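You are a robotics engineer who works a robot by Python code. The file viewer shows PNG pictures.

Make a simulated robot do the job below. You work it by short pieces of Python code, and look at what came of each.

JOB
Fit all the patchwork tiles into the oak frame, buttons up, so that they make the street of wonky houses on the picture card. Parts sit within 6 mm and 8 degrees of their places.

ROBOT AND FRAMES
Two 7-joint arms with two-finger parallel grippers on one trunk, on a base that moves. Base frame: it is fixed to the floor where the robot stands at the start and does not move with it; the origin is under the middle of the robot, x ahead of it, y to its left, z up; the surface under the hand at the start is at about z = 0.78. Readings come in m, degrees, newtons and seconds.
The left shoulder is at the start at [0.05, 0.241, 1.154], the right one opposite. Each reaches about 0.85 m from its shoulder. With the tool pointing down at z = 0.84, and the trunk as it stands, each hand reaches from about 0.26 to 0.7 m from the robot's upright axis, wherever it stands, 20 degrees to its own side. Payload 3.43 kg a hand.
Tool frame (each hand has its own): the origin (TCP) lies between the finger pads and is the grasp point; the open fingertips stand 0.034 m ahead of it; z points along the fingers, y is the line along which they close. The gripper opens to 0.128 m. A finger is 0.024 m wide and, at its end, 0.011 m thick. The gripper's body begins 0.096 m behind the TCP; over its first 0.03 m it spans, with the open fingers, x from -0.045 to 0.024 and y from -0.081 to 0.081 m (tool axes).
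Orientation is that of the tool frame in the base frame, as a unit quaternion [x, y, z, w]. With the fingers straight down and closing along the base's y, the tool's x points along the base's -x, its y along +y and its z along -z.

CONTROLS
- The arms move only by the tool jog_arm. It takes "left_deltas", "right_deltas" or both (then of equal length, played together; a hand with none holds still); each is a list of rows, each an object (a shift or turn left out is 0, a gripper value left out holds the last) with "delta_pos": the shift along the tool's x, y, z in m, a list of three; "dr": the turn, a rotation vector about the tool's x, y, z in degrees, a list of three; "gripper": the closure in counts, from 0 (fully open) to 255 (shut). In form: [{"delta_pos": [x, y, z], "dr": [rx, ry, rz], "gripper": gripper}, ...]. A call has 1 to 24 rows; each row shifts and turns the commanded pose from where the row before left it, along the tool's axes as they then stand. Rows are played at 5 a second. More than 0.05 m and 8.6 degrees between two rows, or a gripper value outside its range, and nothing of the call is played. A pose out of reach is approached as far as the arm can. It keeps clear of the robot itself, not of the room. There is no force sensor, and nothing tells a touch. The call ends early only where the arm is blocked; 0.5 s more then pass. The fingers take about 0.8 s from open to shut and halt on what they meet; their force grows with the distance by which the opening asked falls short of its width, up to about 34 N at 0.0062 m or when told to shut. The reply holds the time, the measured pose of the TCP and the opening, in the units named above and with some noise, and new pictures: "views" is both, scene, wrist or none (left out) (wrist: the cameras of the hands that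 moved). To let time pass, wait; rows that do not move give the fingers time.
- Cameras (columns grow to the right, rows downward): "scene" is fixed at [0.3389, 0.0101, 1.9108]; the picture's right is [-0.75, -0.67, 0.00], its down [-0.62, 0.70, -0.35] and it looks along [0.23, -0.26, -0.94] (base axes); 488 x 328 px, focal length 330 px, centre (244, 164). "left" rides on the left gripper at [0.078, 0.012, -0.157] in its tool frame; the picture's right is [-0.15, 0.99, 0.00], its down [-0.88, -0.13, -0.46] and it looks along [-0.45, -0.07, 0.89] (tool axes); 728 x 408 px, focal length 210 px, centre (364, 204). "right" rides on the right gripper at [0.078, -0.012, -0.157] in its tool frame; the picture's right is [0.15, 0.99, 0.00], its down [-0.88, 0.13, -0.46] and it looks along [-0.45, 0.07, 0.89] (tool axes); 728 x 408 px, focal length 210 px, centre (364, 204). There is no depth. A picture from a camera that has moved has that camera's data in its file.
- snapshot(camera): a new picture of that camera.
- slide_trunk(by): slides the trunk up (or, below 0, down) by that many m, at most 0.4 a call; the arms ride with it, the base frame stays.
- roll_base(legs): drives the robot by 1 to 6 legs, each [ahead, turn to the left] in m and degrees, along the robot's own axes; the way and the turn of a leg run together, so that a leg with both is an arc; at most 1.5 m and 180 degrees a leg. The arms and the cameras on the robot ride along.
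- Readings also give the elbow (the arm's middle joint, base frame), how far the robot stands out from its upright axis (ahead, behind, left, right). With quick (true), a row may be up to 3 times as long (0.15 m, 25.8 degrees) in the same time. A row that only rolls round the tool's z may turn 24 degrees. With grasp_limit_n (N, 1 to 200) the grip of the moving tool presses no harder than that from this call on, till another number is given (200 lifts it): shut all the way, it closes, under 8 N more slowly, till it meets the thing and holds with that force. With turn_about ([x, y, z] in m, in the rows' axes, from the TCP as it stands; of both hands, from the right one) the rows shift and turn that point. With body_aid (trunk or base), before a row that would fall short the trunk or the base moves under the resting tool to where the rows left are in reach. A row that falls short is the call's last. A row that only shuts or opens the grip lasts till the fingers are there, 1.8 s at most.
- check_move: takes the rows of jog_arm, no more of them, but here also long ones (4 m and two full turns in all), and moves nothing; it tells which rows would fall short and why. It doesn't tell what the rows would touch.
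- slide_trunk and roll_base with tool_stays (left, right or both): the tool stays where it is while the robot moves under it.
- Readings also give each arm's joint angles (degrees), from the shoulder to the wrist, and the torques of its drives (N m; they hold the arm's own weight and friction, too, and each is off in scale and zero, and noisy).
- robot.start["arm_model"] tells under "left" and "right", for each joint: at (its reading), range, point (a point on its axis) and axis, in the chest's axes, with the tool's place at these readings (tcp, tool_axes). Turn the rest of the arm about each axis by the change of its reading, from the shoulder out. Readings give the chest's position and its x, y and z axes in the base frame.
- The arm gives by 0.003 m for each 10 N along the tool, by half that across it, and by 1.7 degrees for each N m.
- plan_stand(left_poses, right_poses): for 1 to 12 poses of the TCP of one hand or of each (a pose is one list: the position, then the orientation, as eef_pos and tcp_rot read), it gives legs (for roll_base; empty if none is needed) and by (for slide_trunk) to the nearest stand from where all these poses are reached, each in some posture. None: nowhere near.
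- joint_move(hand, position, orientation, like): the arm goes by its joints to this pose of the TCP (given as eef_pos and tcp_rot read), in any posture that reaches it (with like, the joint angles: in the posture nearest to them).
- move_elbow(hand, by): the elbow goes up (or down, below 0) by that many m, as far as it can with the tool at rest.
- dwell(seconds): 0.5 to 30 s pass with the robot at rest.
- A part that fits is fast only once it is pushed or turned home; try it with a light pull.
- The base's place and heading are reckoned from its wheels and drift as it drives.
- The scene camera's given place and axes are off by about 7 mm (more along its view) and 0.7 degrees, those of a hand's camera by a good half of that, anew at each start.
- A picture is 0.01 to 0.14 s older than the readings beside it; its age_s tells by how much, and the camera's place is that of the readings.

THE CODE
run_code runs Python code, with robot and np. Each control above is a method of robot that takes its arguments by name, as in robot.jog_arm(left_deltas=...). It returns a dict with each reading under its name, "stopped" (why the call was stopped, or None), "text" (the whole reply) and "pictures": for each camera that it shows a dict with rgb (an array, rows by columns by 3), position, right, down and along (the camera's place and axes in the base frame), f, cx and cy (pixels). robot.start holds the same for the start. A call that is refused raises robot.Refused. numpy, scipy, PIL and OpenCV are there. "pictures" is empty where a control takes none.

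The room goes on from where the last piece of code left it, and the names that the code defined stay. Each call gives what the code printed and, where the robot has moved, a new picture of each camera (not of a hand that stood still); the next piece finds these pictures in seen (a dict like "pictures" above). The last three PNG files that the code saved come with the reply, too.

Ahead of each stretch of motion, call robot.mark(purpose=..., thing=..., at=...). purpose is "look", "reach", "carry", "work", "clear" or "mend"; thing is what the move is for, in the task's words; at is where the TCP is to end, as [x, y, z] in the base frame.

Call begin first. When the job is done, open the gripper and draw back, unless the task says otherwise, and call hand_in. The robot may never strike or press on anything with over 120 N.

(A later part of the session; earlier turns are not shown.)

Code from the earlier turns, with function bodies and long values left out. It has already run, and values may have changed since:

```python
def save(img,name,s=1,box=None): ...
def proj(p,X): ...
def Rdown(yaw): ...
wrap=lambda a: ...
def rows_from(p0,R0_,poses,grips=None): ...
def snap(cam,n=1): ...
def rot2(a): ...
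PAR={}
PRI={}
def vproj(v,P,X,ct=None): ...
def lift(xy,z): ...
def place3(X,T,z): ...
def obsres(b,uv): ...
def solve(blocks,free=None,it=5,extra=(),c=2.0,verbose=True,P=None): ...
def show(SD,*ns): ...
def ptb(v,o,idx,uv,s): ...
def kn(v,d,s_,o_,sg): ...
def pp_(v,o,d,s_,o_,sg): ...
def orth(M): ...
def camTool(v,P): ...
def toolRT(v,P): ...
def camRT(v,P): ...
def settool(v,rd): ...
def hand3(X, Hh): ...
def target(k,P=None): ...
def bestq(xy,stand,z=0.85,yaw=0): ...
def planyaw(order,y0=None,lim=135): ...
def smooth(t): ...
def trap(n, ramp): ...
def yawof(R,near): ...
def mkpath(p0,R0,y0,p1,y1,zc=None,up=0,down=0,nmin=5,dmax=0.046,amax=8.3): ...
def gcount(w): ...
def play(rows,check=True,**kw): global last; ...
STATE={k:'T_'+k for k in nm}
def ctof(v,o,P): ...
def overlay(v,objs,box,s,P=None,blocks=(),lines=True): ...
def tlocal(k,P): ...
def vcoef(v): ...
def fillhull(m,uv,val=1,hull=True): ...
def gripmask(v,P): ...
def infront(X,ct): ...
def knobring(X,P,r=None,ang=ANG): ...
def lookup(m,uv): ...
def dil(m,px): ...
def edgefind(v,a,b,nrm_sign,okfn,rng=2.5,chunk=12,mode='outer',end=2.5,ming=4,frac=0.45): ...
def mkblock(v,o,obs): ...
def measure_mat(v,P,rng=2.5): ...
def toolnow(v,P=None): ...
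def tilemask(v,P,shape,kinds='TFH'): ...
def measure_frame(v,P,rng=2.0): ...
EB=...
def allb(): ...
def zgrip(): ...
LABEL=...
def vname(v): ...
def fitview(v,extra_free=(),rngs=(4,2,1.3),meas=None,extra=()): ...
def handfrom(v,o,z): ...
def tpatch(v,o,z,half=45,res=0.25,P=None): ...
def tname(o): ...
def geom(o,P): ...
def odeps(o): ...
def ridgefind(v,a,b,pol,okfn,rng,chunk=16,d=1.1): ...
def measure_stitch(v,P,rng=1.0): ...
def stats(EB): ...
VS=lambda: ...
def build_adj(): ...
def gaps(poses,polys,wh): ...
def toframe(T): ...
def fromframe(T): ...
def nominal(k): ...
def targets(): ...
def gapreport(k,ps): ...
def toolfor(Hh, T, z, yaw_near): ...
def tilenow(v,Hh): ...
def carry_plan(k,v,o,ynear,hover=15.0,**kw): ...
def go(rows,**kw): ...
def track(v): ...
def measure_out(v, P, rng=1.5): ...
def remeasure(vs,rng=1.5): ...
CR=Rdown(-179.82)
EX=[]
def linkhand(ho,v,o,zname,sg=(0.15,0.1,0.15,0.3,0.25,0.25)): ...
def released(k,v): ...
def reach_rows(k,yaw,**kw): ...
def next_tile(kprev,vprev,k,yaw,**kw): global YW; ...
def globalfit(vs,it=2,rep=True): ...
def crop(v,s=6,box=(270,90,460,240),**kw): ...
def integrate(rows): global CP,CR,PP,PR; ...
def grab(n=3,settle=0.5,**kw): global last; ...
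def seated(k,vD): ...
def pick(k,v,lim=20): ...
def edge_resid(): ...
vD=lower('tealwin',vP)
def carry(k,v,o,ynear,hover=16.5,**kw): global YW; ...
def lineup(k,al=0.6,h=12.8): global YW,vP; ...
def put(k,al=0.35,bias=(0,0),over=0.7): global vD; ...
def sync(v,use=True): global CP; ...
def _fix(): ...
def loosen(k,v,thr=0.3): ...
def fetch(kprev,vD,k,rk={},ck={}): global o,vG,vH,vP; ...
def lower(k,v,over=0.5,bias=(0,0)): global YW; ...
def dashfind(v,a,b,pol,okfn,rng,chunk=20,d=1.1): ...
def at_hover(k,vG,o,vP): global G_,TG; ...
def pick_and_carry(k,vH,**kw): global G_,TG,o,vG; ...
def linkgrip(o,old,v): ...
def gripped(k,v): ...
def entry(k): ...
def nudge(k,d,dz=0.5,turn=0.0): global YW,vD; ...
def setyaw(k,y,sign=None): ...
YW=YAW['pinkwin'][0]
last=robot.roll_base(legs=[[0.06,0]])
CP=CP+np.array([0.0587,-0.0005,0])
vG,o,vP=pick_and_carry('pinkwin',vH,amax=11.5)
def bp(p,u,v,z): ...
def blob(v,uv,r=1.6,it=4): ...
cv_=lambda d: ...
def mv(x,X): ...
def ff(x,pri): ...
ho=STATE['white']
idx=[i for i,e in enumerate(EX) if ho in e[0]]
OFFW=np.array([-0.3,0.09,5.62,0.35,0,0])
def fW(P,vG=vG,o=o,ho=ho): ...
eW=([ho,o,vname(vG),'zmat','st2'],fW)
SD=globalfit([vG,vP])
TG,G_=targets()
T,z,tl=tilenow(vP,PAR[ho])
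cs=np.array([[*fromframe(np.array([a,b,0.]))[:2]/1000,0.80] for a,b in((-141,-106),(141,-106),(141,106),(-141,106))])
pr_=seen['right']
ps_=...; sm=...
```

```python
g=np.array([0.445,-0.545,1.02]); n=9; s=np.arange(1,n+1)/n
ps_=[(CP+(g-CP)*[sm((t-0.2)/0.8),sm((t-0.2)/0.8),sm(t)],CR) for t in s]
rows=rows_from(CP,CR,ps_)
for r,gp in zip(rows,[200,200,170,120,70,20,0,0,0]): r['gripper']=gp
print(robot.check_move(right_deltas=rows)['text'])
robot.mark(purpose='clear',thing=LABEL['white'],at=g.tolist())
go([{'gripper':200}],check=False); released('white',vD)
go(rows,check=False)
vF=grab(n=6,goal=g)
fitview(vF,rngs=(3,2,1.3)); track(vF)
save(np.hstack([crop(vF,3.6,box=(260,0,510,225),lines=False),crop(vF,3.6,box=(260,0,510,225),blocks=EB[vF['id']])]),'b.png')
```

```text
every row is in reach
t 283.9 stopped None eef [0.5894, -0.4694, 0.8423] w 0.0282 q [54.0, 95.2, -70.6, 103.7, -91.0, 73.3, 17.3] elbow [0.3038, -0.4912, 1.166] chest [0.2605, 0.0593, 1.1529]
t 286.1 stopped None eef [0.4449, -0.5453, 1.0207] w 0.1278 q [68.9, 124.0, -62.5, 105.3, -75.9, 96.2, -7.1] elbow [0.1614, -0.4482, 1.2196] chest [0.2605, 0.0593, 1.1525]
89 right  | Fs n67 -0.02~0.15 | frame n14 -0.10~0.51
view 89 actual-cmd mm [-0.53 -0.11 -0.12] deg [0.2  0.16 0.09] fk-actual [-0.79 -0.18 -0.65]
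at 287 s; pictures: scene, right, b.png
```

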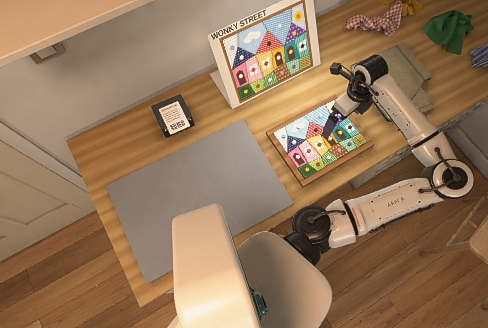

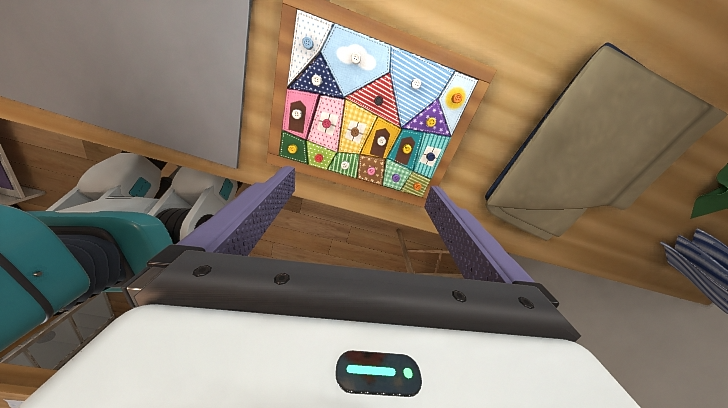

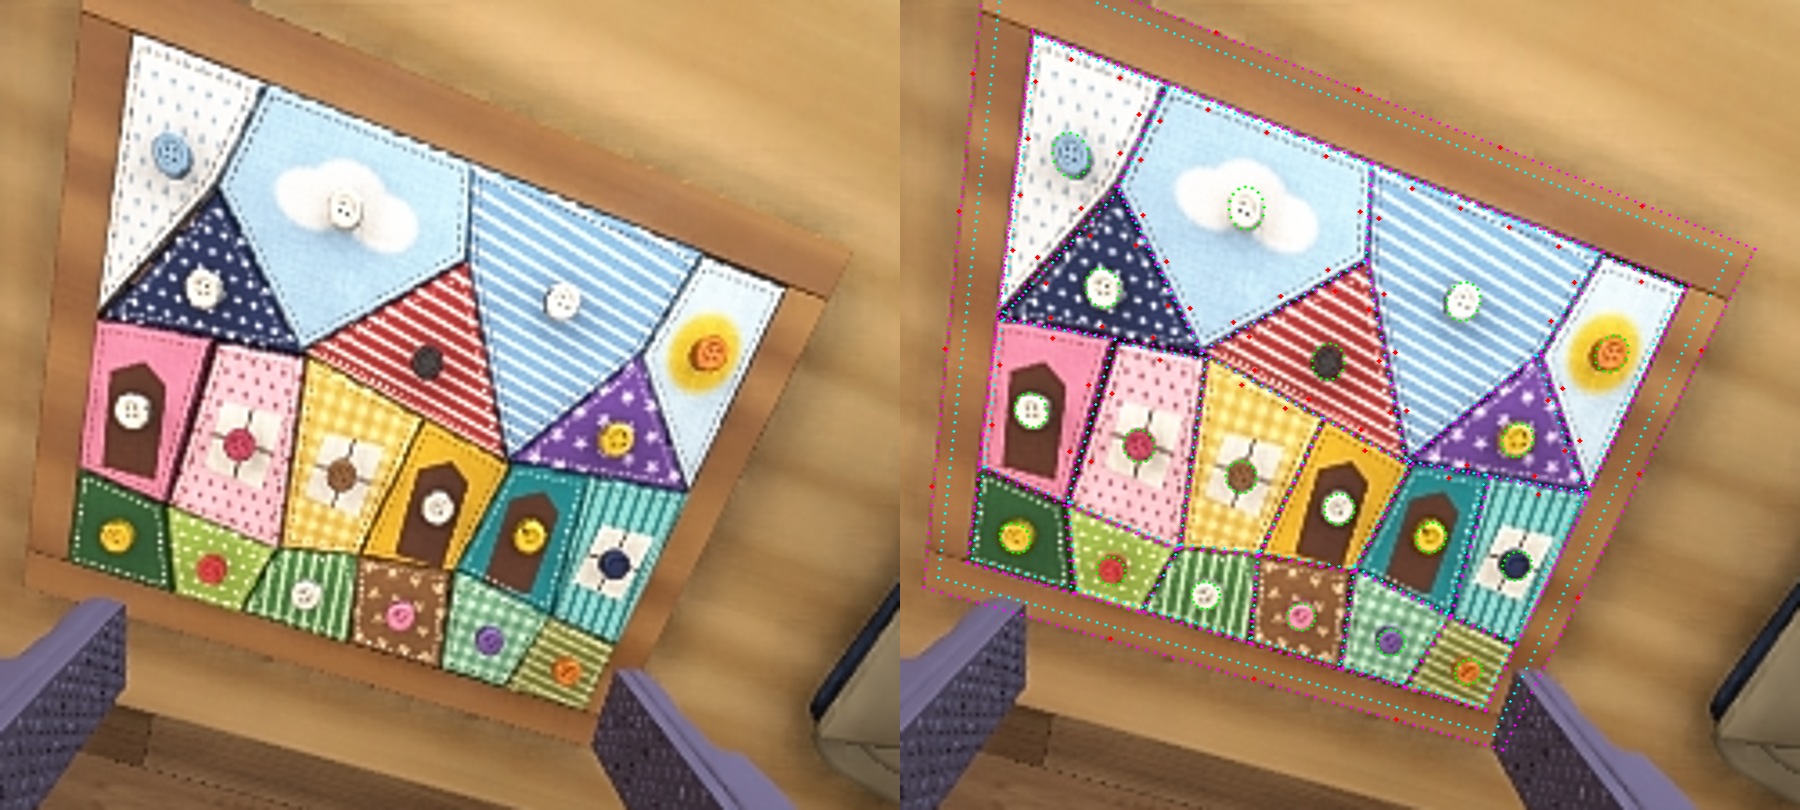

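```python
globalfit([vF])
dv={q:(toframe(PAR[o_])-nominal(q)) for q,o_ in STATE.items()}
print(len(dv),'max mm %.2f'%max(np.hypot(*d[:2]) for d in dv.values()),'max deg %.2f'%max(abs(d[2]) for d in dv.values()))
print({q:d.round(1).tolist() for q,d in dv.items()})
import cv2
A,B=np.meshgrid(np.linspace(-160,160,800),np.linspace(125,-125,625))
xy=np.stack([A,B],-1)@rot2(PAR['fT'][2]).T+PAR['fT'][:2]
X=np.concatenate([xy,np.full(A.shape+(1,),PAR['zfl'][0]+PAR['tdim'][0])],-1)/1000
uv=vproj(vF,PAR,X.reshape(-1,3)).reshape(A.shape+(2,)).astype(np.float32)
top=cv2.remap(np.clip(vF['rgb'],0,255).astype(np.uint8),uv[...,0],uv[...,1],cv2.INTER_CUBIC)
sc_=snap('scene',8)['rgb']
Hm=cv2.getPerspectiveTransform(np.float32([[0,0],[800,0],[800,625],[0,625]]),np.float32([[217,43],[304,3],[313,66],[240,103]]))
card=cv2.warpPerspective(np.clip(sc_,0,255).astype(np.uint8),Hm,(800,625),flags=cv2.INTER_CUBIC|cv2.WARP_INVERSE_MAP)
save(np.hstack([top,card]),'a.png')
s0=robot.start['pictures']['scene']['rgb']
save(cv2.resize(np.hstack([s0,np.clip(sc_,0,255).astype(np.uint8)]),None,fx=1.8,fy=1.8,interpolation=cv2.INTER_CUBIC),'b.png')
```

```text
rms 0.684 n 10506 N 964 last step 0.0121
zmat 787.18 zfl 791.09 LS [279.4  209.73] gap [0.67] fsz [280.94 210.59  19.43] fT [ 487.83 -559.55 -107.29] m [-0.26  0.57  2.78  0.18  0.31  0.31]
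19 max mm 2.01 max deg 0.99
{'cloud': [-0.4, 0.5, -0.2], 'purple': [-1.1, 0.0, -0.1], 'bstripe': [-0.8, 0.2, 0.1], 'mint': [0.6, 0.5, -1.0], 'red': [-0.4, 0.2, -0.6], 'pinkwin': [1.6, -1.2, -0.6], 'white': [-0.4, -0.0, -0.0], 'tealdoor': [1.3, 0.5, -0.4], 'dgreen': [-0.2, -0.9, -0.3], 'navy': [0.6, -0.4, -0.1], 'lime': [-0.0, -0.9, -0.4], 'brown': [0.1, -0.4, -0.2], 'yeldoor': [1.7, -0.5, -0.5], 'gstripe': [0.4, -0.0, -0.7], 'pinkdoor': [-0.5, -0.1, -0.2], 'sun': [-0.6, -1.1, 0.1], 'yelwin': [1.9, -0.3, -0.6], 'tealwin': [0.6, 0.2, -0.4], 'olive': [0.2, -0.1, 0.6]}
at 287 s; pictures: a.png, b.png
```

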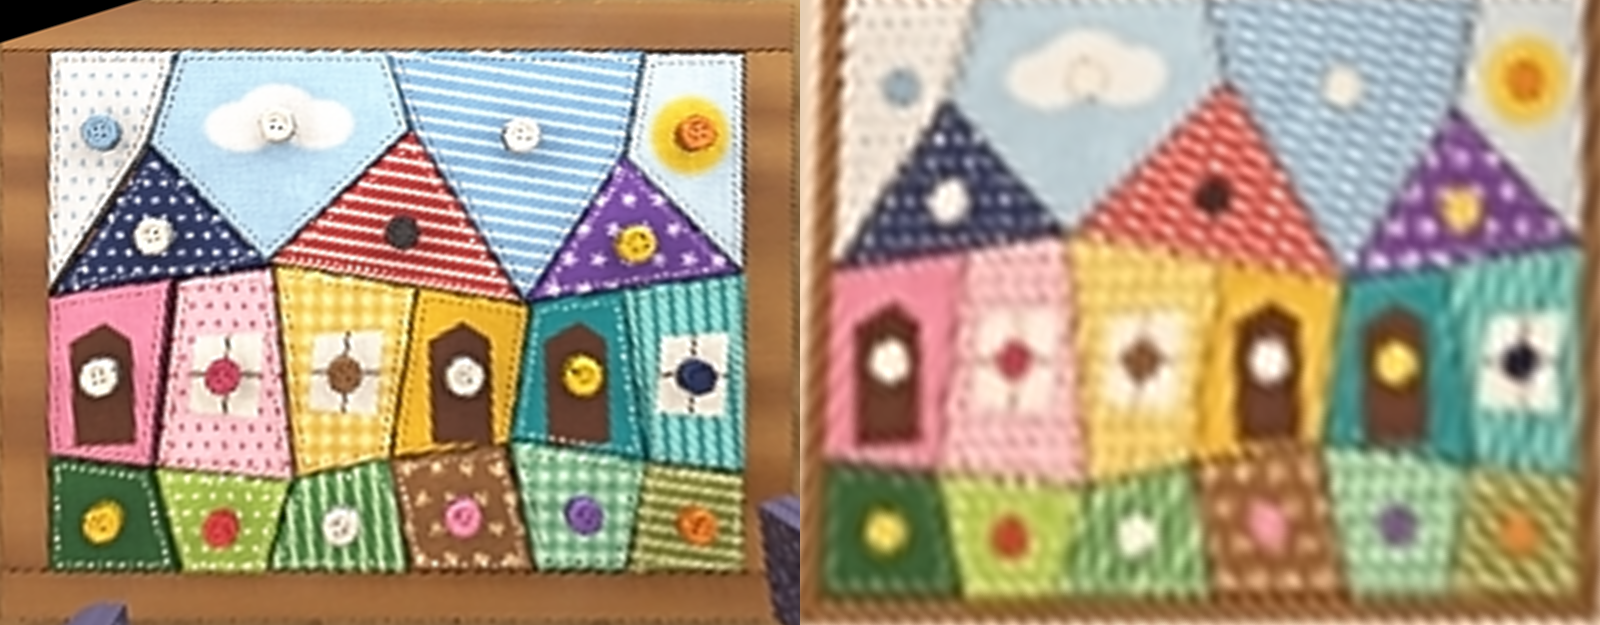

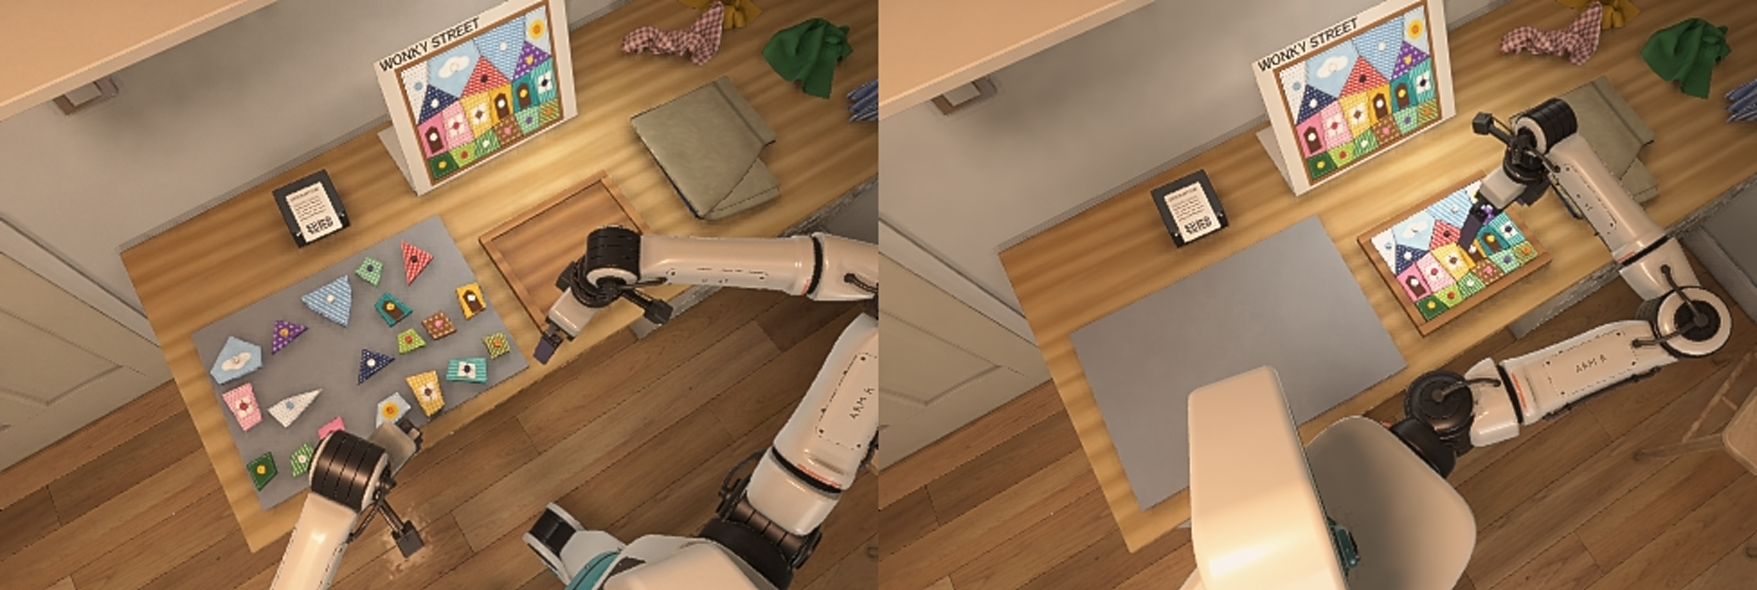

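Request:
hand_in()

```text
Handed in.
```

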